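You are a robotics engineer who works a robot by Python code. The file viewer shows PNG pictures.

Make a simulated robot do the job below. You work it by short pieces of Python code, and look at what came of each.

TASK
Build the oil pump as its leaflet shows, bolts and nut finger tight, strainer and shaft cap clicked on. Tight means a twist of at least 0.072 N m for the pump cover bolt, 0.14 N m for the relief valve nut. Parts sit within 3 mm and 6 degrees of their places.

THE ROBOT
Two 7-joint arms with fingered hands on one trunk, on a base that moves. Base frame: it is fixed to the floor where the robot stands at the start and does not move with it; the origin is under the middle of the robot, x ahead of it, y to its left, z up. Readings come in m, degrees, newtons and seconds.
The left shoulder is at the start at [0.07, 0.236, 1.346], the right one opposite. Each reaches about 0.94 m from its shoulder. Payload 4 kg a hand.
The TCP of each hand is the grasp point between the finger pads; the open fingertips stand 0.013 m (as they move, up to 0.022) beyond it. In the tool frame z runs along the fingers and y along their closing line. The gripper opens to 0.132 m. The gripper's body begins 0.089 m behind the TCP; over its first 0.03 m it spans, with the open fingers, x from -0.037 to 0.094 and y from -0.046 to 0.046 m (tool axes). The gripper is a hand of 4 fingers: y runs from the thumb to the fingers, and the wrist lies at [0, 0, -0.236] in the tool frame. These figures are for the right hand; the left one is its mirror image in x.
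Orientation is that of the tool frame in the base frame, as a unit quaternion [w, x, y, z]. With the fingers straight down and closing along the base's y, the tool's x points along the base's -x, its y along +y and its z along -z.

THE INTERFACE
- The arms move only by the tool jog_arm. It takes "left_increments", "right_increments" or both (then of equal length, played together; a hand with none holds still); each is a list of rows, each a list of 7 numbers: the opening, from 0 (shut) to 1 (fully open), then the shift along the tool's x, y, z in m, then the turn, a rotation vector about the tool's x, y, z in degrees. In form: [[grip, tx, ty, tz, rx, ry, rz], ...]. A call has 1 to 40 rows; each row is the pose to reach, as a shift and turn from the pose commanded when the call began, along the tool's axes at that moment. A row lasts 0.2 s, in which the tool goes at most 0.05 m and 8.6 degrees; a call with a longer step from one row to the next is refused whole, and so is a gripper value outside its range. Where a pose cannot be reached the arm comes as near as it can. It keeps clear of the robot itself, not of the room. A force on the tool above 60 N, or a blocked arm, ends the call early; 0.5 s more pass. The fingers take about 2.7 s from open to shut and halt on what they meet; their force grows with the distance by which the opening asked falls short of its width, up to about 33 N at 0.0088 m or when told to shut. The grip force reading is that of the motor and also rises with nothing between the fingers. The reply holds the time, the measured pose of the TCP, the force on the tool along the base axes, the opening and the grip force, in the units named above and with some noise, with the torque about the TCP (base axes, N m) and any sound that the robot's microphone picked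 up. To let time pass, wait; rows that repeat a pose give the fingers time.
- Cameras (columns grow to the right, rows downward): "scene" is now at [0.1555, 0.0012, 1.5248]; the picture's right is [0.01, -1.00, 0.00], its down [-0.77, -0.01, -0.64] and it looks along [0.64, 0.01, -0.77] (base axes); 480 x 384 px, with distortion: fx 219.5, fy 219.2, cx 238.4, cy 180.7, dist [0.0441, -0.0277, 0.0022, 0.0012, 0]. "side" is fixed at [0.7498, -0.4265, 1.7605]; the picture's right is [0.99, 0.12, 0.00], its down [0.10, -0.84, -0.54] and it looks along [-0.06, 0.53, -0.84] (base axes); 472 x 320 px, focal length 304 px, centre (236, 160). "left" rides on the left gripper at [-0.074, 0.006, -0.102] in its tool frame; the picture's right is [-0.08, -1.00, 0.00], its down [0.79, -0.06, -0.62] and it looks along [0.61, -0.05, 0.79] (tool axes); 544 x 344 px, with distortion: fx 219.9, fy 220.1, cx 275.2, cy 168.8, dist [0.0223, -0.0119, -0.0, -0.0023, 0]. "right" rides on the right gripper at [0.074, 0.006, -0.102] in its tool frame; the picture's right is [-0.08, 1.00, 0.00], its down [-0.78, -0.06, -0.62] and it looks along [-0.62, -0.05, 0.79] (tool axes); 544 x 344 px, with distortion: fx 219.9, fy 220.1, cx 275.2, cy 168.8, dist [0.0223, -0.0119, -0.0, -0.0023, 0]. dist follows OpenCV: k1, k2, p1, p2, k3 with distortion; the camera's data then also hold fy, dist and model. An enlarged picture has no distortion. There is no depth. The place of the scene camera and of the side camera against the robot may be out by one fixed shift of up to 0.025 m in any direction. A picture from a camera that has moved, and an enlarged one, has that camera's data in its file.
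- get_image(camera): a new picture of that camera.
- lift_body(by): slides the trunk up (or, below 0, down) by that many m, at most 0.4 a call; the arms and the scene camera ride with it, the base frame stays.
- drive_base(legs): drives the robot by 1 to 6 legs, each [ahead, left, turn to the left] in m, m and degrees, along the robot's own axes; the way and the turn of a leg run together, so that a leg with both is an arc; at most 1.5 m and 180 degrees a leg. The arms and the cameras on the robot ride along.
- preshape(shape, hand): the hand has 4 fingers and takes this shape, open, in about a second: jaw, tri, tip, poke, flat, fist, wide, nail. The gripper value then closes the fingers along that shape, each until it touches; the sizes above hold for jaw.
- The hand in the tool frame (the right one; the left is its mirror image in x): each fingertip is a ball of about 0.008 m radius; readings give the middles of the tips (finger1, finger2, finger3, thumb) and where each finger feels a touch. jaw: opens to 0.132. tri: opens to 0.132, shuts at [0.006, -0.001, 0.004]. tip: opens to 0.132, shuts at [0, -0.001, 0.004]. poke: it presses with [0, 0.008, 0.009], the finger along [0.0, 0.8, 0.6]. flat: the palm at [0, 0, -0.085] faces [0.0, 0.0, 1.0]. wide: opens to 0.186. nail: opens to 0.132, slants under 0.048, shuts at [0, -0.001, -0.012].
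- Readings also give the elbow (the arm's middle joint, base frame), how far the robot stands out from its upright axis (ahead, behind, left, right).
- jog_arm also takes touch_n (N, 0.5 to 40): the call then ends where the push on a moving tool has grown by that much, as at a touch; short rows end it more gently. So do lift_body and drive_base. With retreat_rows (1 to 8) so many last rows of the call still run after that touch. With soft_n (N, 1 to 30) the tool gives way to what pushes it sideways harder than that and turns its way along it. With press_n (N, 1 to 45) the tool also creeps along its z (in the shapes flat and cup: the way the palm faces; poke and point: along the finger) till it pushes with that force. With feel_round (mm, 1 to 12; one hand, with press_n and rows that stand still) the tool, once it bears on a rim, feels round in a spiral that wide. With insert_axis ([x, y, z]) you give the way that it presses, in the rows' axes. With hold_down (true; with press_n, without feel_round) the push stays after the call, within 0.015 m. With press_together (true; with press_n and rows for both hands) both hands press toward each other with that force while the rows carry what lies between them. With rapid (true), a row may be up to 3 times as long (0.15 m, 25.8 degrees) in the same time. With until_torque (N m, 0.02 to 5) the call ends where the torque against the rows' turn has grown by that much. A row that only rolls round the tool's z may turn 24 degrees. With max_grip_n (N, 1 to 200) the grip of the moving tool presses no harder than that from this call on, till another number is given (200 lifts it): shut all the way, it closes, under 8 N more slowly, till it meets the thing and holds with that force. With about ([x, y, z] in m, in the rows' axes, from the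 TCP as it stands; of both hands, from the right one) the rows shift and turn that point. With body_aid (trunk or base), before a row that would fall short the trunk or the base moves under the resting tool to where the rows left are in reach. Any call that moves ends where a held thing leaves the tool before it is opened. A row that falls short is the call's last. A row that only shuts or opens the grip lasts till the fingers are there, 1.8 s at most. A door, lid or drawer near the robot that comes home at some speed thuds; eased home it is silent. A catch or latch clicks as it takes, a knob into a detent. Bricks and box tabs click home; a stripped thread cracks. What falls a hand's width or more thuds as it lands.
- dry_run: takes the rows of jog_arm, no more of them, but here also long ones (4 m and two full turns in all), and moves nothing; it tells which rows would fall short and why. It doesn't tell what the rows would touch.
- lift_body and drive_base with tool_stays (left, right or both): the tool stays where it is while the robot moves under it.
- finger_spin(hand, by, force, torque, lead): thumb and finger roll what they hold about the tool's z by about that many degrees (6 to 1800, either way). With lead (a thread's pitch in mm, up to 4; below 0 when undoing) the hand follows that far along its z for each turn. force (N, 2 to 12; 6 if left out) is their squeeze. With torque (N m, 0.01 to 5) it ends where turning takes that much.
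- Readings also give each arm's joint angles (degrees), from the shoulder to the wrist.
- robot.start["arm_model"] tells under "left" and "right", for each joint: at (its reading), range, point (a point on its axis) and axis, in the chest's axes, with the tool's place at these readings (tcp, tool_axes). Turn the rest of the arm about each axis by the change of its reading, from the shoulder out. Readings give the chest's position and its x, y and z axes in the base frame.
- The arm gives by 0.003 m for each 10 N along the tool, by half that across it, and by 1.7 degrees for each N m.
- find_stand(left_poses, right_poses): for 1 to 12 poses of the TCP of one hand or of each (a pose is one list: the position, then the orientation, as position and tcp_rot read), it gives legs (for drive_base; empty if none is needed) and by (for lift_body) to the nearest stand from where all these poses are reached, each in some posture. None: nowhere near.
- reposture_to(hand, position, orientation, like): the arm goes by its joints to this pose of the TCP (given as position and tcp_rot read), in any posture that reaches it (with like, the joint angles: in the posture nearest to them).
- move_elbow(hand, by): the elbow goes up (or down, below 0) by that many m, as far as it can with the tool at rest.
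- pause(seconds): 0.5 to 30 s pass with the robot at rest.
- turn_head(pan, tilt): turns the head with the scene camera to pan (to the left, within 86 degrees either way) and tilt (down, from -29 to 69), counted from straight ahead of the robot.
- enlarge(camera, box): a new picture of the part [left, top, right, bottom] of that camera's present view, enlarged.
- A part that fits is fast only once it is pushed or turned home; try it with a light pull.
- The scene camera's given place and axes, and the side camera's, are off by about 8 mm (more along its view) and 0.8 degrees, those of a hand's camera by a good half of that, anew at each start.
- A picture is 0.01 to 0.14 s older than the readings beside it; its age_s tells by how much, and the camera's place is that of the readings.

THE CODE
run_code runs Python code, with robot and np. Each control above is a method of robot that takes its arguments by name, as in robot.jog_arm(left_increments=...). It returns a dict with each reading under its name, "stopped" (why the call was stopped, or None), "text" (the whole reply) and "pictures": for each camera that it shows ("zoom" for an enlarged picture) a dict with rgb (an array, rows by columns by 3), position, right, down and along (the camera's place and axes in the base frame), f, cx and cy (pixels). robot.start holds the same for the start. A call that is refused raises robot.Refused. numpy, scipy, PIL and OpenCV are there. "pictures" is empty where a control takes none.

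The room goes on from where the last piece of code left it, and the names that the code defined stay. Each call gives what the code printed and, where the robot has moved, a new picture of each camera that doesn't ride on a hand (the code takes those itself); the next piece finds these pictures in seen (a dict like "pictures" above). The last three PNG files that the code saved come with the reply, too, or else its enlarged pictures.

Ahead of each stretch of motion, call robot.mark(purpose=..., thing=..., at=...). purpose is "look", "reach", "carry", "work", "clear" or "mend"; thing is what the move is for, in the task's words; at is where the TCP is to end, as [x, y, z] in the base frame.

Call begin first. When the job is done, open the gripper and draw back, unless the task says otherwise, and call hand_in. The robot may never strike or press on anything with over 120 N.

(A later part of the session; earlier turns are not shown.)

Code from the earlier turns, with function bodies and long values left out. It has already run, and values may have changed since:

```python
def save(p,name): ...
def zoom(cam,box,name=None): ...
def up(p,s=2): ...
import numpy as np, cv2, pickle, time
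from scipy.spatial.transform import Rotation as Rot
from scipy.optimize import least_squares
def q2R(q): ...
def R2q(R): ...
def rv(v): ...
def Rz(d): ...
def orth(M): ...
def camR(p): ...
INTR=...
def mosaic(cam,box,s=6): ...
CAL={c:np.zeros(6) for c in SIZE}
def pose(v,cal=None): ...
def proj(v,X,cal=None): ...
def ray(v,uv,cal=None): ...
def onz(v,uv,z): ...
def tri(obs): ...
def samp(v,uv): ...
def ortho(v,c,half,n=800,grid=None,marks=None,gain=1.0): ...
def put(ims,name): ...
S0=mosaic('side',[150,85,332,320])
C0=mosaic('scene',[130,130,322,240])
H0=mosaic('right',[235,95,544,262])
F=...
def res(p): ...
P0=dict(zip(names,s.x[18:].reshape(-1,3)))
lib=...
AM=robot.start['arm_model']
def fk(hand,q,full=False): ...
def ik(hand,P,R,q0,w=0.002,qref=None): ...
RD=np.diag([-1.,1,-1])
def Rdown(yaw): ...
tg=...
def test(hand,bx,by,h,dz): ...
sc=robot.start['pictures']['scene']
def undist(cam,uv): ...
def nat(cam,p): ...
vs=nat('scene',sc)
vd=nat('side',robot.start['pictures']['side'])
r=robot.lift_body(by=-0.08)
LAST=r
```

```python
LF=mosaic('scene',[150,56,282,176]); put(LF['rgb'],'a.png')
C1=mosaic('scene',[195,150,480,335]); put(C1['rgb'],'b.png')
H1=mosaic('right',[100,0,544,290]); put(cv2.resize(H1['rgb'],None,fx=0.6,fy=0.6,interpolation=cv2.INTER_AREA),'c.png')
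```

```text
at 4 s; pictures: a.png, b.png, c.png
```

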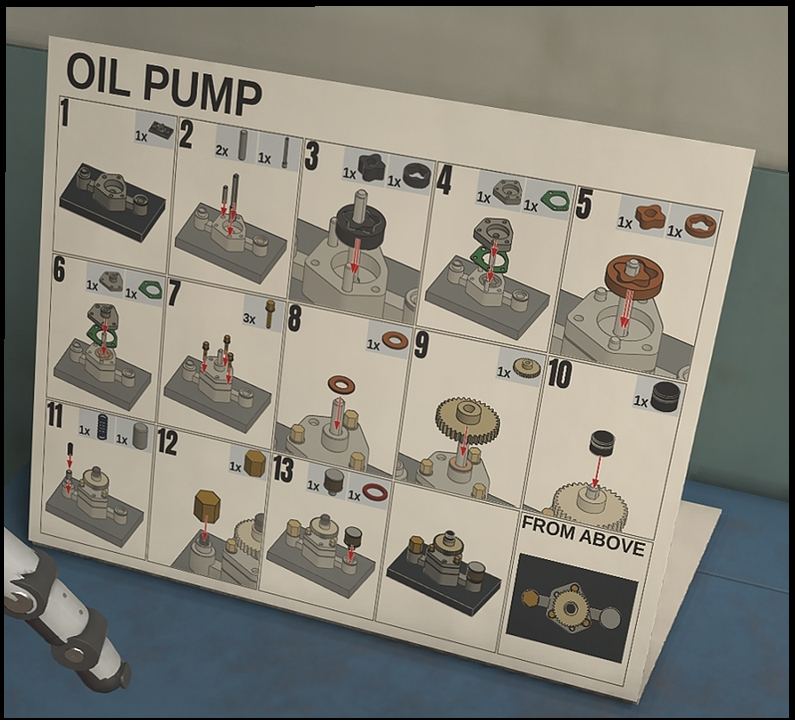

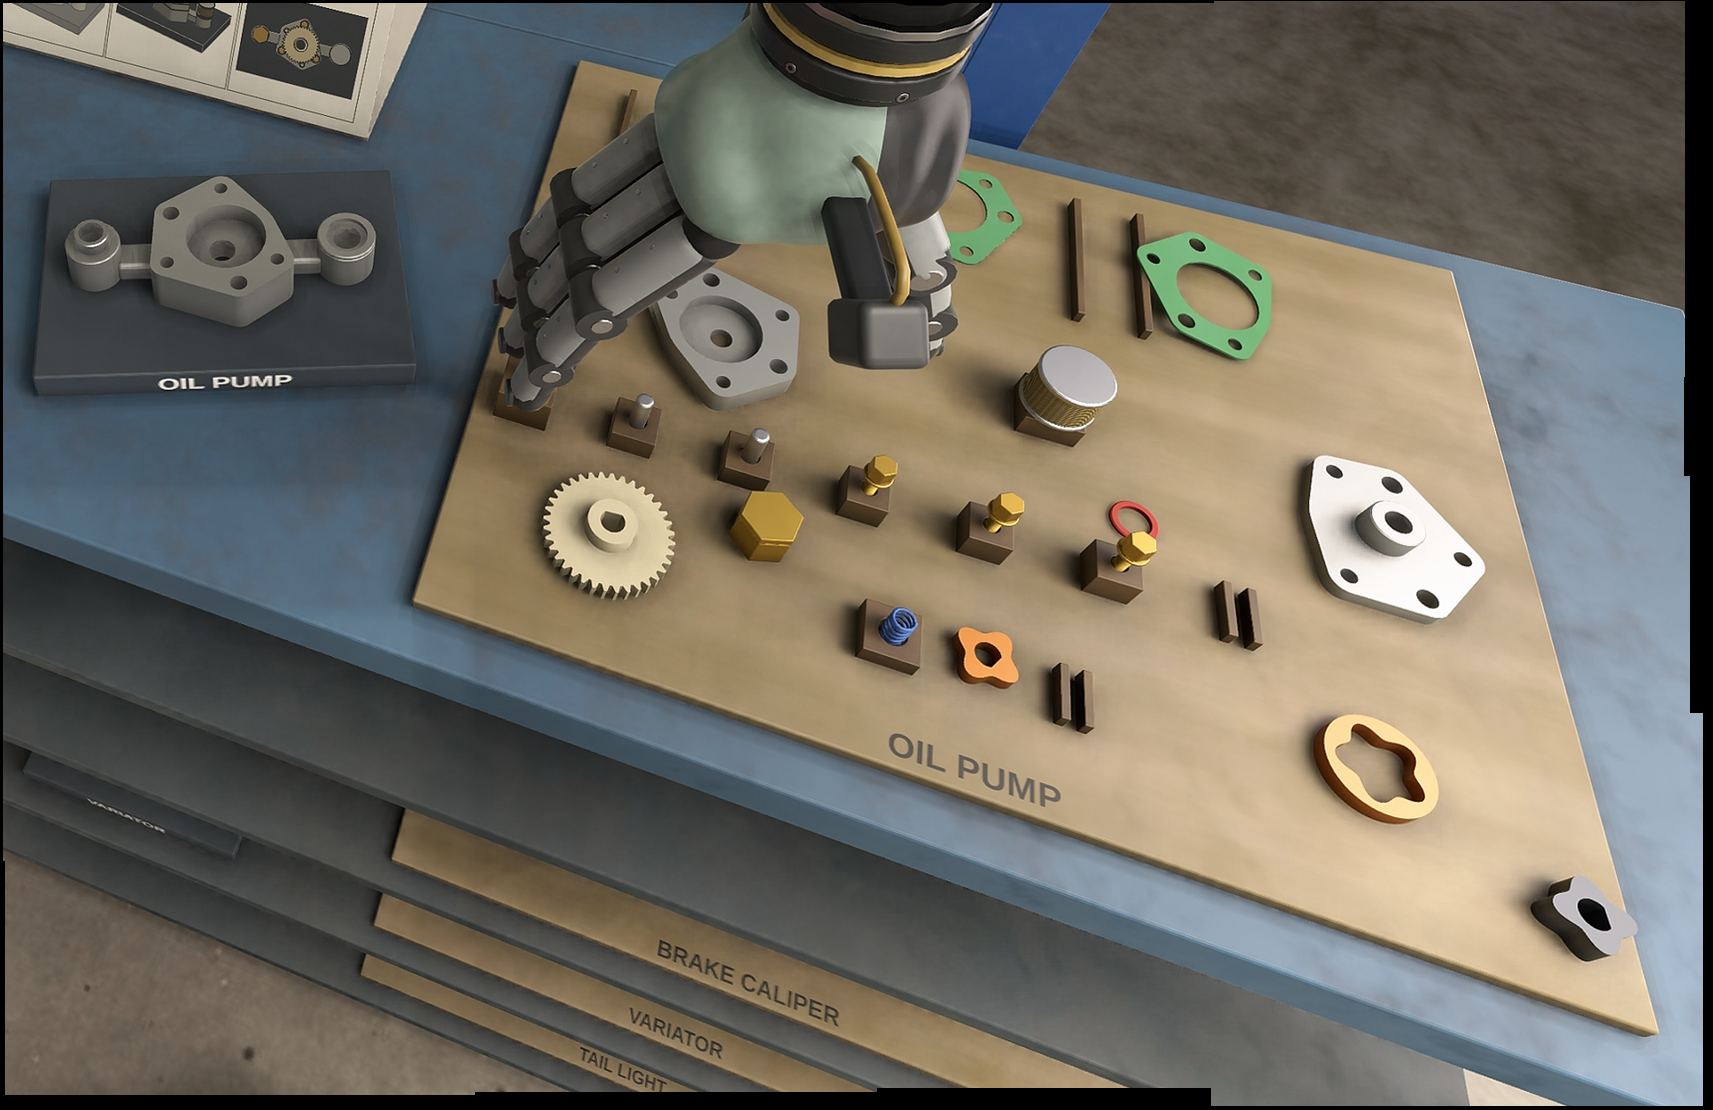

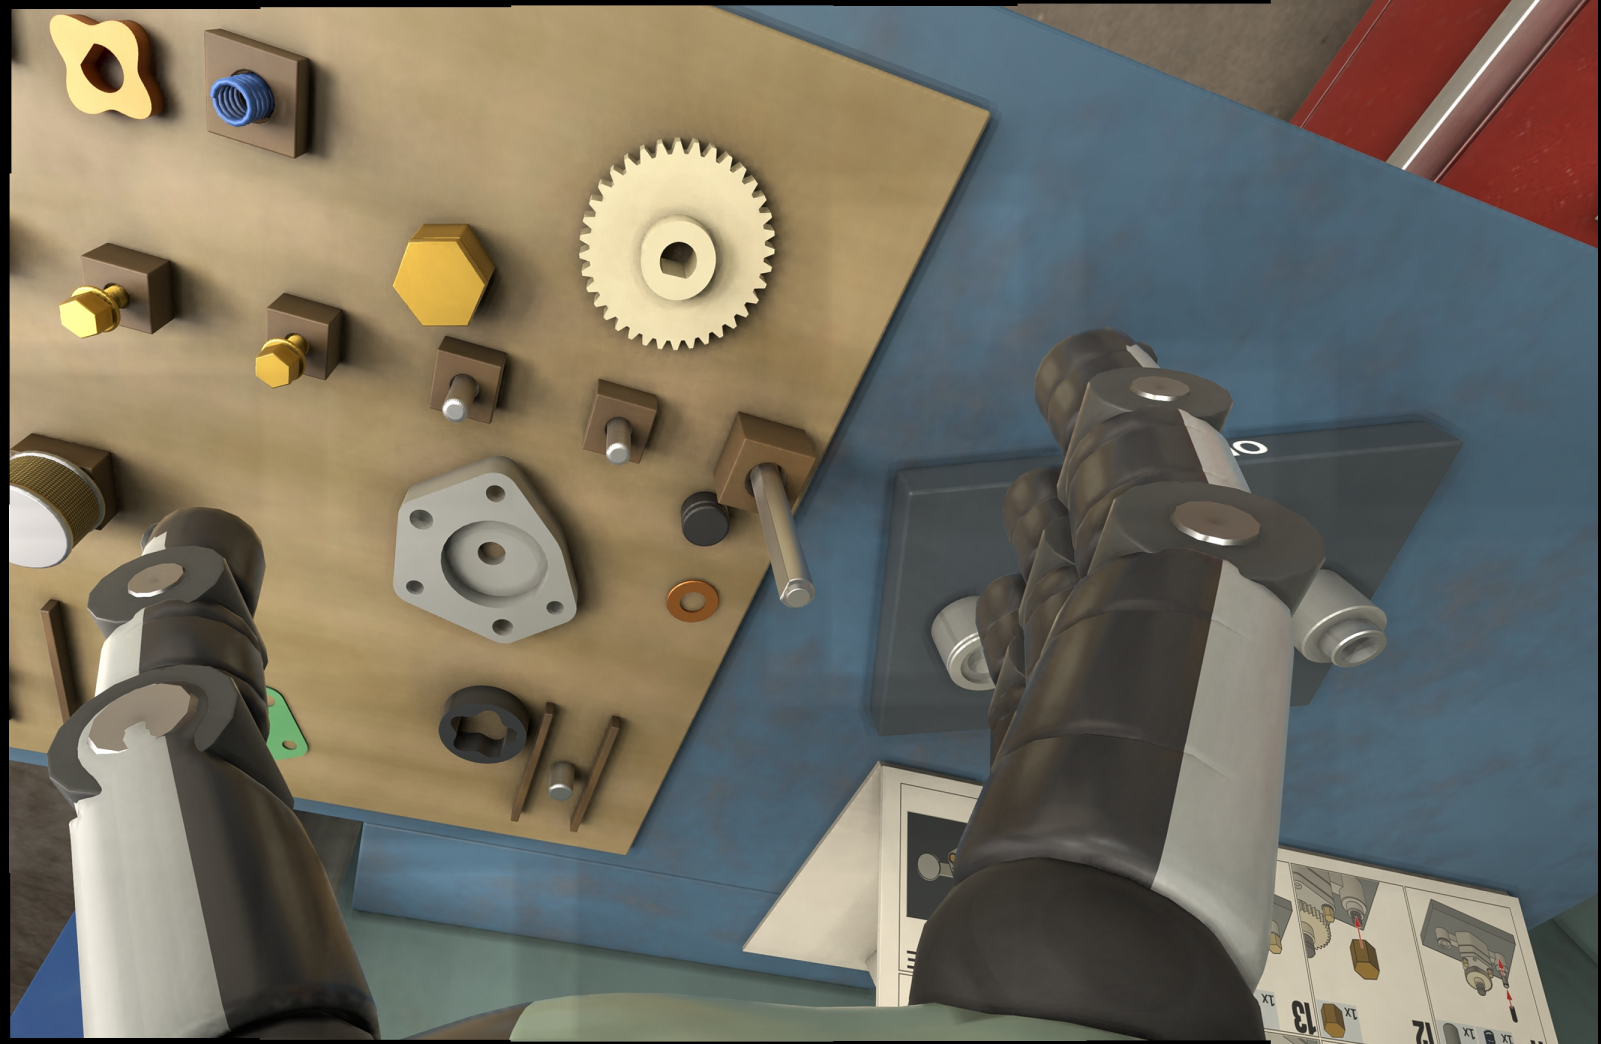

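```python
src=np.float32([[59,96],[722,211],[623,686],[41,531]]); Wd,Hd=2500,1680
M=cv2.getPerspectiveTransform(src,np.float32([[0,0],[Wd,0],[Wd,Hd],[0,Hd]]))
LR=cv2.warpPerspective(LF['rgb'],M,(Wd,Hd),flags=cv2.INTER_LANCZOS4)
put(LR[0:560,500:2000],'a.png'); put([LR[0:560,2000:2500],LR[560:1120,1000:2000]],'b.png'); put([LR[560:1120,2000:2500],LR[1120:,1500:]],'c.png')
```

```text
at 4 s; pictures: a.png, b.png, c.png
```

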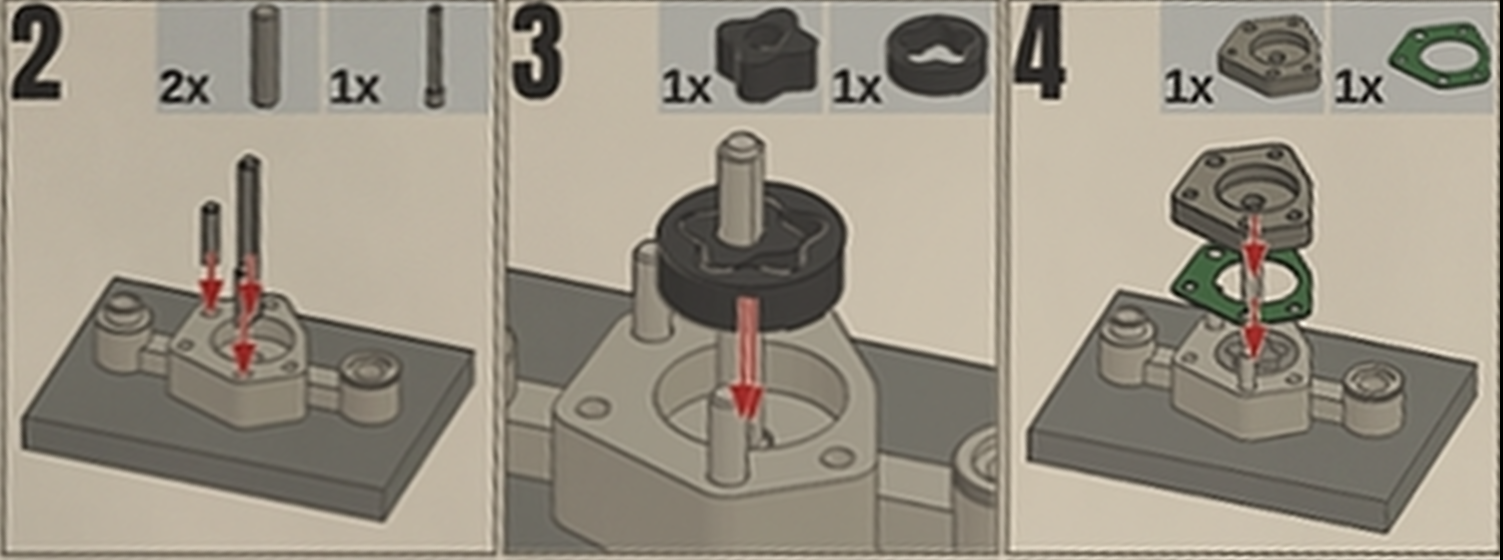

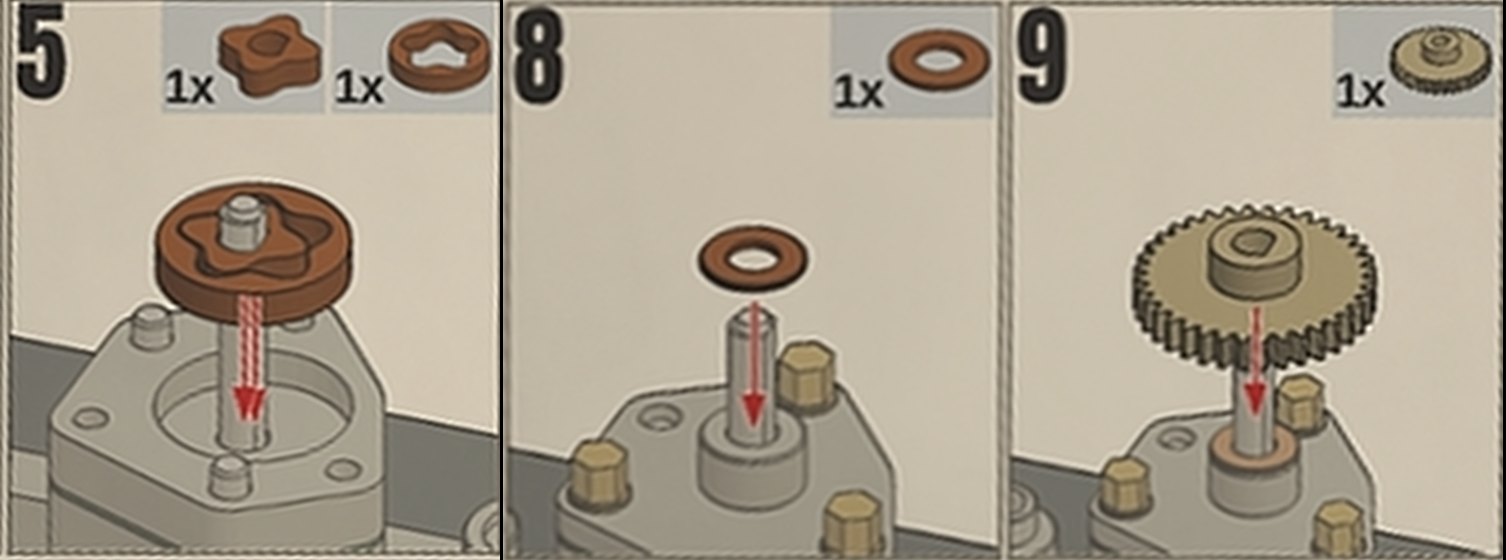

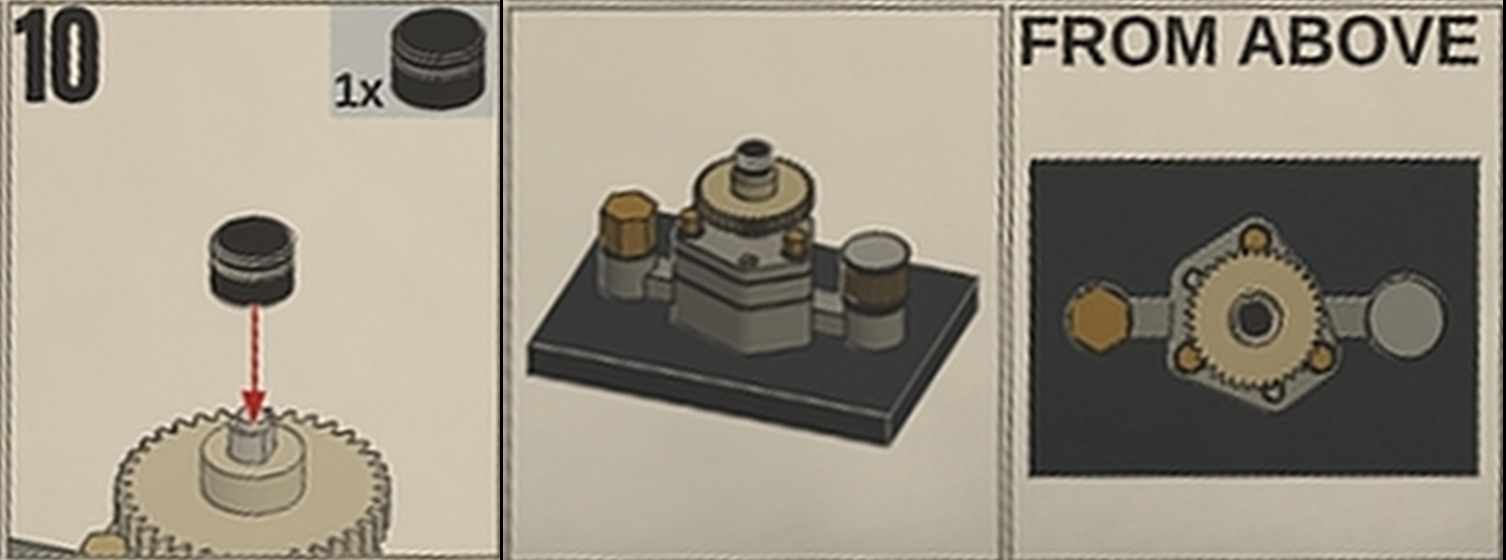

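```python
lib = r'''
def flo(v):
    if 'fl' not in v: v['fl']=cv2.GaussianBlur(v['rgb'].astype(np.float32),(0,0),0.8)
    return v['fl']
def edges(v,uv,nrm,k,pol=0,minc=1.0):
    """offset along nrm of the strongest edge within k px. pol=+1: brighter along nrm"""
    s=np.arange(-k-1,k+1.01,0.5); m=(uv[:,None]+s[None,:,None]*nrm[:,None]-0.5).astype(np.float32)
    pr=cv2.remap(flo(v),m[...,0],m[...,1],cv2.INTER_LINEAR)
    g=pr[:,2:]-pr[:,:-2]; G=np.linalg.norm(g,axis=2)/1.73
    if pol: G=G*(np.sign(g.sum(2))*pol>0)
    ss=s[1:-1]; W=G*np.exp(-0.5*(ss/(k*1.0))**2)[None]
    i=np.clip(W[:,1:-1].argmax(1)+1,1,len(ss)-2); n=np.arange(len(uv))
    a,b,c=G[n,i-1],G[n,i],G[n,i+1]; den=a-2*b+c
    d=np.where(den<-1e-6,0.5*(a-c)/np.minimum(den,-1e-6),0)
    h,w=v['rgb'].shape[:2]
    ok=(b>=a)&(b>=c)&(b>minc)&(uv[:,0]>k+6)&(uv[:,1]>k+6)&(uv[:,0]<w-k-6)&(uv[:,1]<h-k-6)
    return ss[i]+0.5*np.clip(d,-1,1),b,ok
def circ(c,r,n=60,a0=0,a1=360,R=None):
    a=np.radians(np.linspace(a0,a1,n,endpoint=False)); d=np.stack([np.cos(a),np.sin(a),0*a],1); t=np.stack([-np.sin(a),np.cos(a),0*a],1)
    if R is not None: d=d@R.T; t=t@R.T
    return np.asarray(c)+r*d,t
def cat(L): return np.vstack([l[0] for l in L]),np.vstack([l[1] for l in L])
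def fitm(views,model,p0,sig,ks=(8,5,3,2),minc=1.5,projf=None,pol=0,info=False):
    """model(p,v)->(points,tangents); sig: prior widths (0: fixed)"""
    p0=np.array(p0,float); sig=np.array(sig,float); fr=sig>0; p=p0.copy()
    pf=projf or (lambda v,X,p:proj(v,X))
    for k in ks:
        obs=[]
        for v in views:
            X,T=model(p,v); uv=pf(v,X,p); t=pf(v,X+T*1e-4,p)-uv; t/=np.linalg.norm(t,axis=1,keepdims=True)+1e-12
            nr=np.stack([t[:,1],-t[:,0]],1); d,b,ok=edges(v,uv,nr,k,pol,minc)
            obs.append((v,uv+d[:,None]*nr,nr,ok,np.sqrt(np.clip(b/8,0.15,1))))
        def res(x,raw=False):
            q=p0.copy(); q[fr]=p0[fr]+x*sig[fr]; out=[]
            for v,e,nr,ok,w in obs:
                r=((pf(v,model(q,v)[0],q)-e)*nr).sum(1)
                if raw: out.append(np.where(ok,r,np.nan)); continue
                sc=max(0.5,k/4); r=r[ok]; out.append(w[ok]*np.sign(r)*sc*np.sqrt(np.log1p((r/sc)**2)))
            return out if raw else np.concatenate(out+[x*1.5])
        s=least_squares(res,(p-p0)[fr]/sig[fr],max_nfev=25); p[fr]=p0[fr]+s.x*sig[fr]
    rr=res(s.x,True); q=[(round(float(np.mean(np.abs(np.nan_to_num(r,nan=9))<1.0)),2),round(float(np.nanmedian(np.abs(r))),2) if np.isfinite(r).any() else 9) for r in rr]
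    if info:
        sd=np.zeros(len(p)); sd[fr]=np.sqrt(np.diag(np.linalg.inv(s.jac.T@s.jac)))*sig[fr]; return p,q,sd
    return p,q
def fitc(v,c,r,a0=0,a1=360,ks=(8,5,3,2),sr=0.0006,sz=0,pol=0):
    vs=v if isinstance(v,list) else [v]
    return fitm(vs,lambda p,v:circ(p[:3],p[3],60,a0,a1),[*c,r],[.003,.003,sz,sr],ks,pol=pol)
def crop(v,X,half,n=500,curves=None,gain=1.0,upright=True):
    """picture round point X, half width in m, turned so that z is up"""
    P,R=pose(v); d=np.asarray(X)-P; D=np.linalg.norm(d); d/=D
    rt=np.cross(d,[0,0,1.]); rt/=np.linalg.norm(rt); dn=np.cross(d,rt)
    a=(np.arange(n)+0.5)/n*2*half-half
    G=np.asarray(X)+a[None,:,None]*rt+a[:,None,None]*dn
    im=np.ascontiguousarray(np.clip(samp(v,proj(v,G))*float(gain),0,255).astype(np.uint8))
    for ci,C in enumerate(curves if curves is not None else []):
        C=np.atleast_2d(C[0] if isinstance(C,tuple) else C); Y=C-P; Y=Y*(D/(Y@d))[:,None]
        for x,y in zip(Y@rt,Y@dn):
            cv2.circle(im,(int(round(((x+half)/(2*half)*n-0.5)*16)),int(round(((y+half)/(2*half)*n-0.5)*16))),12,[(255,0,255),(0,255,255),(255,255,0),(0,255,0)][ci%4],-1,cv2.LINE_AA,4)
    global LASTCROP; LASTCROP.append((v,np.asarray(X,float),rt,dn,half,n)); LASTCROP[:]=LASTCROP[-12:]
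    return im
LASTCROP=[]
def cpx(i,x,y):
    v,X,rt,dn,half,n=LASTCROP[i]; return v,proj(v,X+(x/n*2*half-half)*rt+(y/n*2*half-half)*dn)
'''
open('lib3.py','w').write(lib); exec(lib)
# first rough placing of the two new views
F2={'h1':[(C1,(167,262))],'h2':[(C1,(171,213))],'h3':[(C1,(221,188))],'h4':[(C1,(277,259))],'h5':[(C1,(239,282))],
'cv1':[(C1,(1349,576))],'cv2':[(C1,(1428,598))],'cv3':[(C1,(1463,559))],'cv4':[(C1,(1391,484))],'cv5':[(C1,(1334,471))],'bin':[(C1,(1592,914))],
'm1':[(C1,(723,382)),(H1,(495/.6,493/.6))],'m2':[(H1,(555/.6,607/.6))],'m3':[(H1,(502/.6,627/.6))],'m4':[(C1,(783,315)),(H1,(414/.6,587/.6))],'m5':[(C1,(778,366)),(H1,(421/.6,519/.6))],
'gear':[(C1,(613,521)),(H1,(678/.6,260/.6))],'oin':[(C1,(987,655)),(H1,(102/.6,69/.6))],'wash':[(H1,(693/.6,600/.6))],'hrel':[(H1,(1358/.6,645/.6))],'k1':[(H1,(989/.6,113/.6))],'k2':[(H1,(626/.6,854/.6))],'shaft':[(H1,(797/.6,595/.6))]}
for v in (C1,H1):
    ob=[(P0[n],uv) for n in F2 for w,uv in F2[n] if w is v]
    def f(a):
        v['adj']=a; return np.r_[np.concatenate([proj(v,X)-uv for X,uv in ob]),a[:3]/0.01,a[3:]/0.02]
    s=least_squares(f,np.zeros(6),x_scale=0.001); v['adj']=s.x; print(s.x[:3],np.degrees(s.x[3:]),np.abs(s.fun[:-6]).mean())
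RAD={'gA1':.0044,'gA2':.0035,'gA3':.0035,'gA4':.0044,'gA5':.0035,'cv1':.0035,'cv2':.0044,'cv3':.0035,'cv4':.0044,'cv5':.0035,'cvb':.0055,
'h1':.0035,'h2':.0044,'h3':.0035,'h4':.0035,'h5':.0044,'hp':.0206,'m1':.0035,'m2':.0035,'m3':.0044,'m4':.0035,'m5':.0044,'mp':.0206,'gAp':.021,'oout':.02,'bout':.02,'wash':.01,'gear':.0105}
P0['hp']=np.array([0.8366,0.3064,0.9115]); P0['mp']=np.array([0.7946,0.0536,0.8868]); P0['gAp']=np.array([0.887,-0.098,0.875])
VIEWS={'S0':S0,'C0':C0,'H0':H0,'C1':C1,'H1':H1}
OB={}
for n in RAD:
    line=n+': '
    for vn,v in VIEWS.items():
        uv=proj(v,P0[n]); h,w=v['rgb'].shape[:2]
        if not(20<uv[0]<w-20 and 20<uv[1]<h-20): continue
        p,q=fitc(v,P0[n],RAD[n],ks=(6,4,3,2))
        good=q[0][0]>0.75 and abs(p[3]-RAD[n])<0.0007
        if good: OB.setdefault(n,[]).append((v,proj(v,p[:3])))
        line+='%s%s r%.2f %s d%s | '%(vn,'*' if good else ' ',p[3]*1000,q[0][0],np.round((p[:2]-P0[n][:2])*1000,1))
    print(line)
```

```text
[ 0.0056 -0.0001 -0.0014] [0.0429 0.0413 0.0121] 0.35598602615942543
[ 0.004  -0.001  -0.0023] [ 0.2963 -0.1456  0.0258] 1.1667020164450446
gA1: S0* r4.40 0.83 d[-0.  -0.5] | C0* r4.40 0.85 d[ 0.1 -0.4] | H0* r4.42 0.92 d[0.6 0.2] | C1  r4.36 0.37 d[3.8 0.5] | H1  r4.41 0.53 d[-0.4  0.3] | 
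gA2: S0* r3.50 0.92 d[-0.3 -0.7] | C0* r3.52 0.87 d[-0.3 -0.3] | H0* r3.51 0.92 d[ 0.  -0.1] | C1  r3.55 0.17 d[ 0.4 -0.1] | H1* r3.48 0.95 d[-0.9  0.4] | 
gA3: S0* r3.49 0.93 d[ 0.1 -0.3] | C0* r3.47 0.88 d[ 0.1 -0.3] | H0* r3.51 0.97 d[0.6 0.2] | C1* r3.55 0.97 d[ 0. -0.] | H1  r3.59 0.17 d[ 1.  -0.6] | 
gA4: S0* r4.37 0.85 d[ 0.  -0.3] | C0* r4.37 0.9 d[ 0.1 -0.1] | H0* r4.38 0.97 d[0.2 0.1] | C1* r4.41 0.98 d[-0.2  0.1] | H1  r4.40 0.1 d[1.  0.1] | 
gA5: S0* r3.48 0.9 d[ 0.  -0.5] | C0* r3.36 0.9 d[ 0.2 -0.3] | H0* r3.50 0.9 d[0.5 0. ] | C1* r3.57 0.9 d[ 0. -0.] | H1  r3.54 0.1 d[-0.2 -0.8] | 
cv1: S0* r3.38 0.93 d[ 0.1 -0.3] | C0  r3.66 0.17 d[ 1.2 -3.3] | H0* r3.43 0.92 d[0.2 0. ] | C1* r3.46 0.92 d[-0.3 -0.1] | 
cv2: S0* r4.25 0.92 d[ 0.3 -0. ] | C0  r4.70 0.3 d[-0.1  3.4] | H0* r4.32 0.95 d[0.4 0.2] | C1* r4.34 0.92 d[-0.1  0.1] | 
cv3: S0* r3.39 0.93 d[ 0.2 -0. ] | C0  r3.71 0.17 d[3.1 1.9] | H0* r3.44 0.98 d[0.2 0.2] | C1* r3.46 0.95 d[-0.3  0.2] | 
cv4: S0* r4.27 0.97 d[ 0.  -0.3] | C0  r4.45 0.43 d[1.2 0.6] | H0* r4.29 0.93 d[ 0.2 -0.1] | C1* r4.33 0.95 d[-0.3 -0.2] | 
cv5: S0* r3.41 0.93 d[ 0.1 -0.2] | C0  r3.53 0.23 d[-0.6  0.1] | H0* r3.44 0.92 d[0.1 0.1] | C1* r3.48 0.92 d[-0.3  0.1] | 
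cvb: S0* r5.38 0.92 d[ 0.2 -0.2] | C0  r5.72 0.2 d[1.8 1.9] | H0* r5.45 0.97 d[ 0.7 -0.1] | C1* r5.48 0.97 d[-0.  -0.5] | 
h1: S0* r3.38 0.93 d[ 0.4 -0.2] | C0  r4.00 0.47 d[-3.  -0.5] | H0* r3.47 0.88 d[0.5 0.3] | C1* r3.45 0.92 d[0.  0.1] | H1  r3.50 0.0 d[0. 0.] | 
h2: S0* r4.26 0.95 d[ 0.4 -0.6] | C0  r4.45 0.18 d[2.3 1.2] | H0* r4.31 0.92 d[0.6 0. ] | C1* r4.33 0.95 d[ 0.  -0.4] | H1  r4.40 0.0 d[0. 0.] | 
h3: S0* r3.37 0.88 d[-0.1 -0.5] | C0* r3.45 0.98 d[-0.6 -0.2] | H0* r3.47 0.92 d[0.1 0.1] | C1* r3.45 0.93 d[-0.4 -0.1] | H1  r3.50 0.0 d[0. 0.] | 
h4: S0* r3.37 0.92 d[ 0.3 -0.2] | C0* r3.39 0.93 d[-0.2 -0. ] | H0* r3.46 0.93 d[0.4 0.4] | C1* r3.46 0.88 d[-0.1  0.1] | H1  r3.56 0.13 d[-0.9 -0.5] | 
h5: S0* r4.23 0.92 d[ 0.4 -0.4] | C0  r4.61 0.23 d[ 1.9 -1. ] | H0* r4.35 0.92 d[0.4 0.3] | C1* r4.31 0.93 d[-0.1 -0. ] | H1  r4.42 0.05 d[ 0.5 -0.3] | 
hp: S0* r20.62 0.97 d[-0.  -0.2] | C0  r20.38 0.58 d[-0.5 -0.4] | H0* r20.72 0.88 d[0.2 0.5] | C1* r20.70 0.87 d[-0.4  0.1] | H1  r20.60 0.03 d[0.5 0. ] | 
m1: S0* r3.37 1.0 d[ 0.5 -0.2] | C0* r3.42 0.97 d[ 0.1 -0.2] | H0  r3.50 0.0 d[0. 0.] | C1* r3.46 0.92 d[0.1 0. ] | H1* r3.49 0.97 d[0.5 0. ] | 
m2: S0* r3.38 0.9 d[ 0.4 -0.4] | C0* r3.41 0.93 d[ 0.1 -0.2] | H0  r3.50 0.0 d[0. 0.] | C1  r3.51 0.57 d[ 0.1 -0. ] | H1* r3.47 0.85 d[ 0.5 -0.1] | 
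m3: S0* r4.26 0.95 d[ 0.  -0.3] | C0* r4.29 0.95 d[-0.4 -0. ] | H0  r4.40 0.0 d[0. 0.] | C1* r4.31 0.92 d[-0.4  0.2] | H1* r4.32 0.85 d[-0.1  0.2] | 
m4: S0* r3.39 0.98 d[-0.  -0.2] | C0* r3.35 0.92 d[-0.3 -0. ] | H0* r3.47 0.97 d[0.4 0.6] | C1* r3.43 0.92 d[-0.3  0.1] | H1* r3.47 0.92 d[-0.1  0.3] | 
m5: S0* r4.25 0.97 d[ 0.  -0.3] | C0* r4.25 0.95 d[-0.3 -0.1] | H0  r4.41 0.27 d[0.1 0.4] | C1* r4.31 0.97 d[-0.3 -0.1] | H1* r4.35 0.93 d[-0.1  0.1] | 
mp: S0* r20.64 0.97 d[0.1 0.2] | C0* r20.63 0.88 d[-0.3  0.4] | H0  r20.60 0.0 d[0. 0.] | C1* r20.69 0.9 d[-0.3  0.6] | H1* r20.69 0.77 d[0.1 0.6] | 
gAp: S0* r21.18 0.85 d[-0.   0.1] | C0* r21.31 0.88 d[0.1 0.3] | H0* r21.28 0.93 d[0.5 0.7] | C1  r21.00 0.5 d[-0.1  0.1] | H1  r20.63 0.08 d[-0.7 -0.8] | 
oout: S0* r20.31 0.97 d[ 0.1 -0.3] | C0  r19.86 0.37 d[0.4 0.2] | H0* r20.31 0.9 d[ 0.5 -0.1] | C1* r20.31 0.93 d[-0.2 -0.9] | 
bout: S0* r20.23 0.88 d[ 0.6 -1. ] | C0* r20.19 0.83 d[-1.2  0.3] | H0  r19.95 0.38 d[-1.2 -0.4] | C1  r19.93 0.22 d[ 0.6 -0.8] | H1* r20.13 0.92 d[-0.7  1.1] | 
wash: S0  r10.63 0.67 d[0.2 0.4] | C0  r10.44 0.63 d[ 1.  -0.2] | H0  r10.00 0.0 d[0. 0.] | C1  r9.81 0.2 d[1.8 1.6] | H1  r11.15 0.8 d[ 0.8 -0.2] | 
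gear: S0* r11.10 0.85 d[ 0.4 -0.4] | C0* r11.05 0.87 d[-0.8  0.1] | H0  r10.49 0.0 d[-0.3  0.1] | C1* r11.08 0.92 d[-0.5  0.4] | H1* r11.09 0.78 d[0.2 0.3] |
at 4 s; pictures: none, as the robot has not moved
```

```python
OB['gAp']=[o for o in OB['gAp']]
for n in F:
    if n not in OB: OB[n]=[(v,np.array(uv,float),0.9) for v,uv in F[n]+F2.get(n,[])]
OB['hstr']=[(v,uv,3) for v,uv,_ in OB['hstr']]
for n in ('gB3',): OB[n]=[(v,uv,2) for v,uv,_ in OB[n]]
def BA(views,OB,extra=None):
    names=list(OB); cams=['side','scene','right','left']; mv=[v for v in views if v['cam']!='side']
    nc=6*len(cams); nv=6*len(mv)
    def setp(p):
        for i,c in enumerate(cams): CAL[c]=p[6*i:6*i+6]
        for i,v in enumerate(mv): v['adj']=p[nc+6*i:nc+6*i+6]
        return p[nc+nv:].reshape(-1,3)
    idx={id(v):[(i,o[1],o[2] if len(o)>2 else 0.2) for i,n in enumerate(names) for o in OB[n] if o[0] is v] for v in views}
    idx={k:(np.array([a[0] for a in l]),np.array([a[1] for a in l]),np.array([a[2] for a in l])) for k,l in idx.items() if l}
    def res(p):
        X=setp(p); r=[]
        for v in views:
            if id(v) not in idx: continue
            i,uv,sg=idx[id(v)]; e=((proj(v,X[i])-uv)/sg[:,None]).ravel(); r+=list(np.sign(e)*2*np.sqrt(np.log1p((e/2)**2)))
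        for c,(a,b) in zip(cams,[(.012,.6),(.012,.6),(.003,.3),(.003,.3)]): r+=list(CAL[c][:3]/a)+list(np.degrees(CAL[c][3:])/b)
        for v in mv: r+=list(v['adj'][:3]/v.get('sp',0.001))+list(np.degrees(v['adj'][3:])/0.1)
        d=dict(zip(names,X))
        for g in (['k1','k2','k3'],['gA1','gA2','gA3','gA4','gA5','gAp'],['m1','m2','m3','m4','m5','mp'],['cv1','cv2','cv3','cv4','cv5'],['h1','h2','h3','h4','h5','hp']):
            z=np.array([d[n][2] for n in g]); r+=list((z-z.mean())/0.00005)
        r.append((d['gA1'][2]-d['k1'][2]-0.001)/0.001)
        if extra: r+=list(extra(d))
        return np.array(r)
    p0=np.r_[np.concatenate([CAL[c] for c in cams]),np.concatenate([v.get('adj',np.zeros(6)) for v in mv]),np.array([P0[n] for n in names]).ravel()]
    s=least_squares(res,p0,x_scale=0.001,max_nfev=40); X=setp(s.x.copy())
    for c in cams: print(c,CAL[c][:3]*1000,np.degrees(CAL[c][3:]))
    for v in mv: print(' view',v['cam'],v['adj'][:3]*1000,np.degrees(v['adj'][3:]))
    P0.update(dict(zip(names,X))); print('cost',s.cost,len(s.fun))
BA(list(VIEWS.values()),OB)
for n in OB: print(n,P0[n],np.round([np.linalg.norm(proj(o[0],P0[n])-o[1]) for o in OB[n]],1))
d=lambda a,b:np.linalg.norm(P0[a]-P0[b])*1000
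print(d('h1','h3'),d('h1','h4'),d('h3','h4'),d('m1','m2'),d('m1','m4'),d('m2','m4'),d('cv1','cv3'),d('cv1','cv5'),d('cv3','cv5'),d('h2','h5'),d('m3','m5'),d('k1','k2'),d('k1','k3'))
```

```text
side [ 8.9018 16.2363  7.2157] [-0.346  -0.106  -0.2784]
scene [ 6.1809 -7.3416 10.5411] [0.944  0.1435 0.4618]
right [ 0.8152 -0.4446 -1.8039] [-0.0144  0.4458 -0.3619]
left [ 0. -0.  0.] [0. 0. 0.]
 view scene [-0.6845  0.0783  0.1465] [ 0.0225 -0.0247  0.0067]
 view right [-0.0562  0.4948  0.2565] [-0.034   0.0567  0.0279]
 view scene [ 0.7707 -0.1188 -0.1702] [-0.0171 -0.0015 -0.019 ]
 view right [-0.0977 -0.3935 -0.1281] [ 0.0481 -0.0591  0.0342]
cost 44.48430232052877 407
gA1 [ 0.8687 -0.0668  0.8784] [0.1 0.1 0.1]
gA2 [ 0.8992 -0.0658  0.8784] [0.  0.1 0.2 0.2]
gA3 [ 0.8514 -0.0938  0.8784] [0.1 0.1 0.  0. ]
gA4 [ 0.8754 -0.1237  0.8784] [0.1 0.1 0.1 0.1]
gA5 [ 0.8995 -0.1213  0.8784] [0.  0.  0.1 0.1]
cv1 [ 0.6644 -0.196   0.8844] [0. 0. 0.]
cv2 [ 0.6539 -0.2247  0.8844] [0. 0. 0.]
cv3 [ 0.6723 -0.2509  0.8844] [0.1 0.1 0. ]
cv4 [ 0.709  -0.2398  0.8844] [0.  0.1 0. ]
cv5 [ 0.7159 -0.2166  0.8844] [0.  0.1 0.1]
cvb [ 0.6842 -0.2212  0.8964] [0. 0. 0.]
h1 [0.8154 0.3344 0.915 ] [0.  0.  0.1]
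h2 [0.8475 0.3339 0.915 ] [0.1 0.1 0. ]
h3 [0.8645 0.3085 0.915 ] [0.  0.2 0.  0. ]
h4 [0.8176 0.279  0.915 ] [0.1 0.1 0.1 0.1]
h5 [0.8028 0.2982 0.915 ] [0. 0. 0.]
hp [0.8326 0.3051 0.915 ] [0.  0.1 0. ]
m1 [0.7612 0.0608 0.8902] [0.1 0.  0.2 0.1]
m2 [0.8146 0.0756 0.8902] [0.  0.1 0. ]
m3 [0.8232 0.053  0.8902] [0.1 0.1 0.1 0.1]
m4 [0.8007 0.022  0.8902] [0.1 0.1 0.3 0.  0.1]
m5 [0.7702 0.0316 0.8902] [0.1 0.1 0.  0. ]
mp [0.7927 0.055  0.8901] [0.1 0.1 0.1 0. ]
gAp [ 0.8853 -0.0947  0.8784] [0.1 0.1 0.1]
oout [ 0.5838 -0.1651  0.8851] [0.1 0.1 0.1]
bout [0.8872 0.0327 0.8887] [0.3 0.2 0.2]
gear [0.6854 0.1288 0.8942] [0.1 0.  0.2 0.1]
gB1 [ 0.8018 -0.1867  0.8838] [0.7 0.4 0.6]
gB2 [ 0.8405 -0.1857  0.8858] [0.6 0.8 0.2]
gB3 [ 0.7895 -0.2079  0.8804] [1.  2.7 0.5]
gB4 [ 0.8517 -0.2154  0.8836] [0.3 0.6 0.6]
gB5 [ 0.8343 -0.2405  0.879 ] [0.1 0.7 0.4]
hstr [0.8357 0.2438 0.9113] [3.6 1.9 2.5]
hrel [0.8291 0.3734 0.9202] [1.2 0.9 1. ]
str [ 0.7494 -0.0964  0.9143] [0.6 1.4 0.9]
oring [ 0.693  -0.1158  0.8789] [0.1 0.9 0.4]
wash [0.8242 0.1316 0.8776] [1.1 0.4 0.6]
shaft [0.7591 0.1568 0.9619] [4.1 0.8 0.9 0.3]
bin [ 0.5293 -0.2118  0.8885] [0.8 1.2 0.8 0.8]
oin [ 0.6287 -0.0231  0.8846] [0.7 0.7 0.6 0.7 0.3]
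b1 [0.7031 0.0079 0.913 ] [0.3 0.4]
b2 [ 0.6844 -0.0415  0.9132] [0.6 0.5 0.6]
b3 [ 0.6661 -0.0908  0.9132] [1.  1.1 2.4]
d1 [0.739  0.1067 0.9085] [0.4 0.4]
d2 [0.7209 0.0573 0.9084] [0.2 0.2]
cap [0.7815 0.1362 0.8891] [0.1 0.1]
nut [0.686  0.0577 0.8989] [0.5 0.5]
spring [0.6374 0.0157 0.9032] [0.2 0.2]
pist [0.9263 0.0647 0.8916] [0.3 0.4]
k1 [0.656  0.219  0.8763] [1.  0.7 0.3 0.5]
k2 [1.0017 0.0909 0.8763] [0.8 0.9 0.4]
k3 [ 0.4935 -0.2203  0.8763] [1.1 1.3]
55.48570328211723 55.47624270592555 55.44174055613699 55.44854999577517 55.42591931420365 55.44256014340479 55.449060956983246 55.44177331119201 55.42671470339638 57.23340871246633 57.24033580710579 368.74396584617375 468.3921536014716
at 4 s; pictures: none, as the robot has not moved
```

```python
HC=(P0['h1']+P0['h3']+P0['h4'])/3
def yawof(c,pts,angs):
    z=sum((complex(*(p[:2]-c[:2]))*np.exp(-1j*np.radians(a))) for p,a in zip(pts,angs)); return np.degrees(np.angle(z))
HY=yawof(HC,[P0['h3'],P0['h1'],P0['h4']],[90,210,330]); print(HC,HY)
def toH(X): return (np.asarray(X)-HC)@Rz(HY)
def frH(x): return HC+np.asarray(x,float)@Rz(HY).T
for n in ('h1','h2','h3','h4','h5','hp','hstr','hrel'): print(n,toH(P0[n])*1000)
MC=(P0['m1']+P0['m2']+P0['m4'])/3; MY=yawof(MC,[P0['m1'],P0['m2'],P0['m4']],[90,330,210]); print('mid',MC,MY,[(P0[n]-MC)@Rz(MY)*1000 for n in ('m3','m5','mp')])
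CC=(P0['cv1']+P0['cv3']+P0['cv5'])/3; CY=yawof(CC,[P0['cv1'],P0['cv3'],P0['cv5']],[90,210,330]); print('cover',CC,CY,[(P0[n]-CC)@Rz(CY)*1000 for n in ('cv2','cv4','cvb')])
GC=(P0['gA2']+P0['gA3']+P0['gA5'])/3; GY=yawof(GC,[P0['gA2'],P0['gA3'],P0['gA5']],[90,210,330]); print('gA',GC,GY,[(P0[n]-GC)@Rz(GY)*1000 for n in ('gA1','gA4','gAp')])
put([crop(v,[0.759,0.157,0.925],0.05,420) for v in (S0,C0,H1)],'a.png')
put([crop(v,[0.739,0.107,0.897],0.02,400) for v in (S0,C1,H1)],'b.png')
put([ortho(H1,[0.759,0.157,0.961],0.008,400,0.002),ortho(S0,[0.759,0.157,0.961],0.008,400,0.002),ortho(H1,[0.6854,0.1288,0.8942],0.013,400,0.005)],'c.png')
```

```text
[0.8325 0.3073 0.915 ] -87.78062125381496
h1 [-27.7454 -16.0225  -0.0055]
h2 [-26.0212  16.0512  -0.0155]
h3 [ 0.0147 32.0196 -0.0031]
h4 [ 27.7308 -15.9971   0.0086]
h5 [  7.9741 -29.9921  -0.0072]
hp [2.1926 0.0097 0.0046]
hstr [63.5876  0.6901 -3.7615]
hrel [-66.1434  -0.8947   5.1481]
mid [0.7922 0.0528 0.8902] 75.50336589748343 [array([  7.994 , -30.03  ,  -0.0118]), array([-26.018 ,  16.0095,  -0.0089]), array([ 2.2163,  0.0066, -0.0197])]
cover [ 0.6842 -0.2212  0.8844] 38.19308568736355 [array([-26.0022,  16.0026,   0.0078]), array([  7.9828, -30.0189,  -0.007 ]), array([ 0.023 , -0.0023, 11.9915])]
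gA [ 0.8834 -0.0936  0.8784] -29.655543137383 [array([-25.9692,  16.0642,   0.0055]), array([  7.9754, -30.0272,   0.0065]), array([ 2.1932, -0.0243, -0.0001])]
at 4 s; pictures: a.png, b.png, c.png
```

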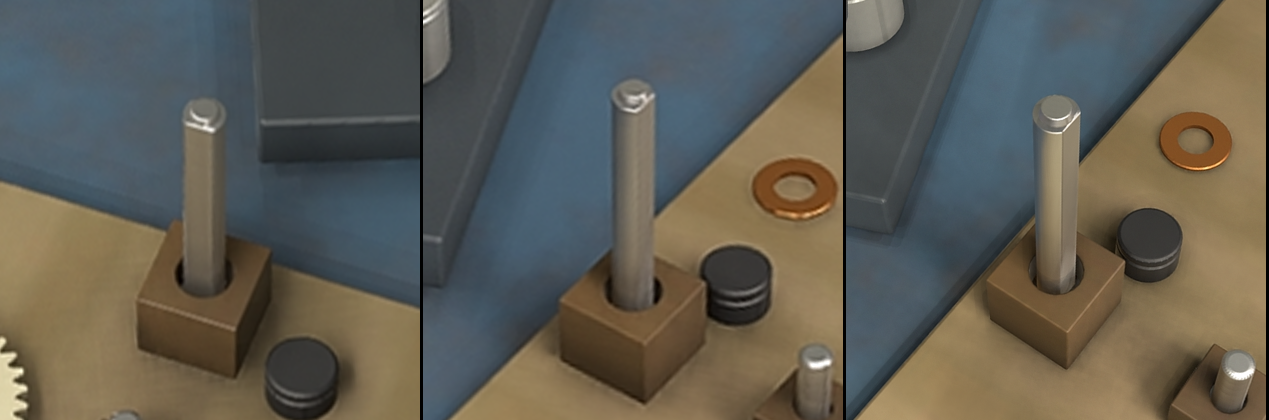

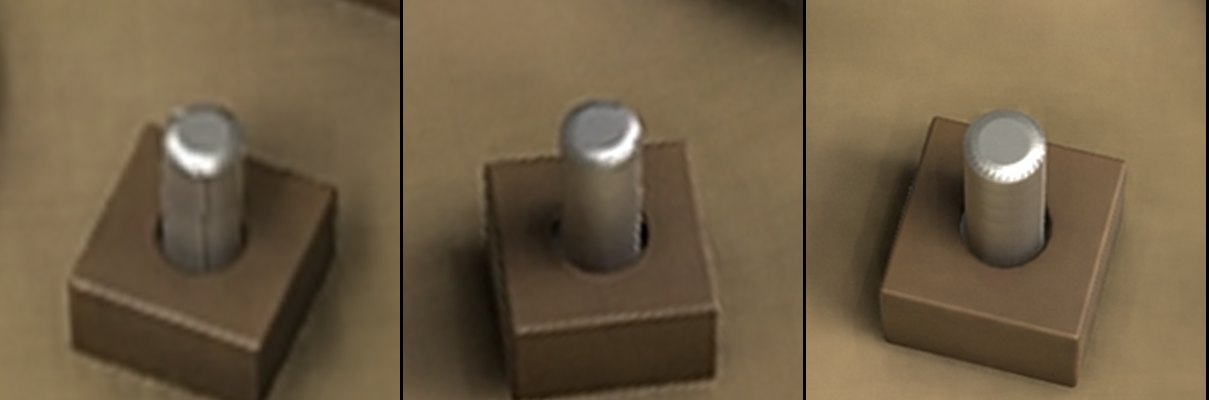

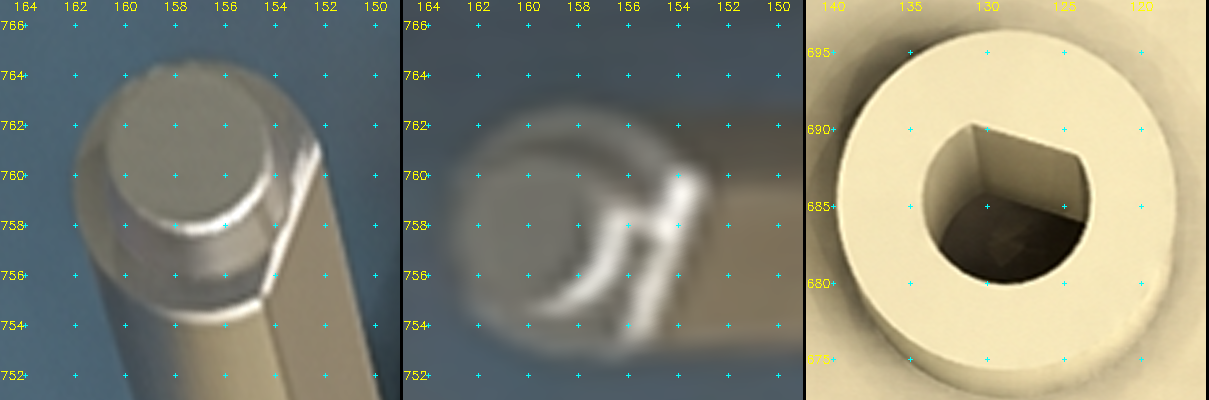

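```python
lib = r'''
LOG=[]
CMD={'right':dict(P=np.array([0.6968,0.1140,1.0374]),yaw=0.,tilt=np.zeros(3),g=1.0),
     'left':dict(P=np.array([0.8064,0.5480,1.0475]),yaw=0.,tilt=np.zeros(3),g=1.0)}
def RR(s): return rv(np.radians(s['tilt']))@Rdown(s['yaw'])
def wp(hand,P=None,yaw=None,tilt=None,g=None,prev=None,b=0.02):
    s=prev or CMD[hand]
    return dict(P=np.array(s['P'] if P is None else P,float),yaw=float(s['yaw'] if yaw is None else yaw),tilt=np.array(s['tilt'] if tilt is None else tilt,float),g=float(s['g'] if g is None else g),b=b)
def vec(s): return np.r_[s['P'],s['yaw'],s['tilt'],s['g']]
def unvec(x): return dict(P=x[:3].copy(),yaw=float(x[3]),tilt=x[4:7].copy(),g=float(np.clip(x[7],0,1)))
def plan(hand,ws,v=0.044,n=None,acc=0.012,vend=None):
    """ws: list of dicts(P,yaw,tilt,g,b); smooth rows through them"""
    W=[wp(hand)]
    for w in ws: W.append(wp(hand,prev=W[-1],**w))
    V=[vec(w) for w in W]
    def ln(d): return max(np.linalg.norm(d[:3]),np.sqrt(d[3]**2+d[4:7]@d[4:7])/8.0*v)
    pts=[V[0]]
    for i in range(1,len(V)-1):
        la,lb=ln(V[i]-V[i-1]),ln(V[i+1]-V[i])
        fa=min(0.5,W[i]['b']/max(la,1e-9)); fb=min(0.5,W[i]['b']/max(lb,1e-9))
        A=V[i]+(V[i-1]-V[i])*fa; B=V[i]+(V[i+1]-V[i])*fb
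        pts+=[(1-t)**2*A+2*t*(1-t)*V[i]+t*t*B for t in np.linspace(0,1,12)]
    pts.append(V[-1]); pts=np.array(pts)
    s=np.r_[0,np.cumsum([ln(d)+1e-9 for d in np.diff(pts,axis=0)])]; L=s[-1]
    def prof(k):
        i=np.arange(k); return np.minimum(np.minimum(acc*(i+0.5),acc*(k-i-0.5)*(vend or 1)),v)
    if n is None:
        n=1
        while prof(n).sum()<L: n+=1
    st=prof(n); ss=np.cumsum(st)/st.sum()*L
    return [unvec(np.array([np.interp(x,s,pts[:,j]) for j in range(8)])) for x in ss]
def torows(hand,S):
    s0=CMD[hand]; R0=RR(s0); out=[]; prev=np.zeros(3)
    for s in S:
        r=Rot.from_matrix(R0.T@RR(s)).as_rotvec(); a=np.linalg.norm(r)
        if a>1e-6:
            c=[r*(1+k*2*np.pi/a) for k in (-1,0,1)]; r=min(c,key=lambda x:np.linalg.norm(x-prev))
        prev=r
        out.append([round(s['g'],5)]+[round(float(x),6) for x in R0.T@(s['P']-s0['P'])]+[round(float(x),4) for x in np.degrees(r)])
    return out
def brief(r,hand='right'):
    R=q2R(r[hand+'_tcp_rot']); yaw=np.degrees(np.arctan2(-R[1,0],-R[0,0]))
    print('t%.1f %s pos'%(r['time_s'],hand),np.array(r[hand+'_position']),'d',np.round((np.array(r[hand+'_position'])-CMD[hand]['P'])*1000,1),'yaw %.1f'%yaw,'tilt',np.round(np.degrees([R[1,2],-R[0,2]]),1),'F',r[hand+'_ft_force'],'T',r[hand+'_ft_torque'],'w',r[hand+'_grip_width'],'gf',r[hand+'_grip_force'],'q',np.round(r[hand+'_joint angles']).astype(int),'STOP:' if r['stopped'] else '',r['stopped'] or '')
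    std=('time_s','left_','right_','trunk travel','robot x','stands out','chest ','head pan')
    for l in r['text'].split('\n'):
        if l.strip() and (not l.startswith(std) or 'touch' in l or 'mean' in l): print('   |',l)
def run(S,hand='right',quiet=False,**kw):
    global LAST
    r=robot.jog_arm(**{hand+'_increments':torows(hand,S)},**kw); LAST=r
    CMD[hand]=dict(S[-1]); LOG.append((hand,dict(S[-1]),r))
    if not quiet or r['stopped']: brief(r,hand)
    return r
def go(ws,hand='right',v=0.044,n=None,acc=0.012,hold=0,**kw):
    if isinstance(ws,dict): ws=[ws]
    S=plan(hand,ws,v,n,acc); return run(S+[S[-1]]*hold,hand,**kw)
def G(w): return float(np.clip(w/0.132,0,1))
def look(cam,X,half,s=6):
    """mosaic of the region round X (half width in m)"""
    p=robot.get_image(camera=cam)['pictures'][cam]; fx,fy,cx,cy,d=INTR[cam]
    v=dict(cam=cam,f=fx,cx=cx,cy=cy,pos0=np.array(p['position'],float),R0=camR(p))
    X=np.atleast_2d(X); pts=np.vstack([x+half*np.array([[1,0,0],[-1,0,0],[0,1,0],[0,-1,0],[0,0,1],[0,0,-1],[.7,.7,0],[.7,-.7,0],[-.7,.7,0],[-.7,-.7,0]]) for x in X])
    uv=proj(v,pts); l,t=np.floor(uv.min(0))-2; r,b=np.ceil(uv.max(0))+2
    return mosaic(cam,[int(l),int(t),int(r),int(b)],s)
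'''
open('lib4.py','w').write(lib); exec(lib)
robot.mark(purpose='reach',thing='dowel',at=[0.739,0.1067,0.903])
r=robot.preshape(shape='tip',hand='right'); brief(r); print(r['right_fingertips'])
d=np.array([0.45,-0.893,0]); tl=35*np.cross([0,0,-1],d)
SL=plan('left',[dict(P=[0.729,0.526,0.975],yaw=116.7,tilt=tl)])
print(RR(SL[-1])[:,2],len(SL))
SR=plan('right',[dict(P=[0.739,0.1067,1.01],yaw=69.3,g=G(0.035))],n=len(SL))
print(robot.dry_run(left_increments=torows('left',SL),right_increments=torows('right',SR))['text'])
v1=look('side',CMD['right']['P']+[0,0,0.04],0.13); v2=look('scene',CMD['right']['P']+[0,0,0.04],0.13)
put([crop(v,CMD['right']['P']+[0,0,0.04],0.13,600) for v in (v1,v2)],'a.png')
```

```text
t5.3 right pos [0.6962 0.1129 1.0373] d [-0.6 -1.1 -0.1] yaw 0.1 tilt [ 0. -0.] F [-0.4, -0.3, -0.2] T [-0.01, 0.02, -0.02] w 0.132 gf 0.1 q [ 113   41 -102  120  -84   16   79]  
[[0.0229, 0.1011, -0.0123], [-0.0007, 0.0744, 0.0045], [-0.0224, 0.1012, -0.0116], [0.0, -0.0758, 0.0036]]
[ 0.2581 -0.5122 -0.8192] 19
every row is in reach
left fingertips at the last pose, as now bent (base frame): [[0.654, 0.506, 0.959], [0.662, 0.489, 0.972], [0.671, 0.472, 0.985], [0.796, 0.557, 0.972]]
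right fingertips at the last pose, as now bent (base frame): [[0.635, 0.12, 1.023], [0.668, 0.132, 1.005], [0.651, 0.163, 1.023], [0.809, 0.079, 1.006]]
at 5 s; pictures: scene, side, a.png
```

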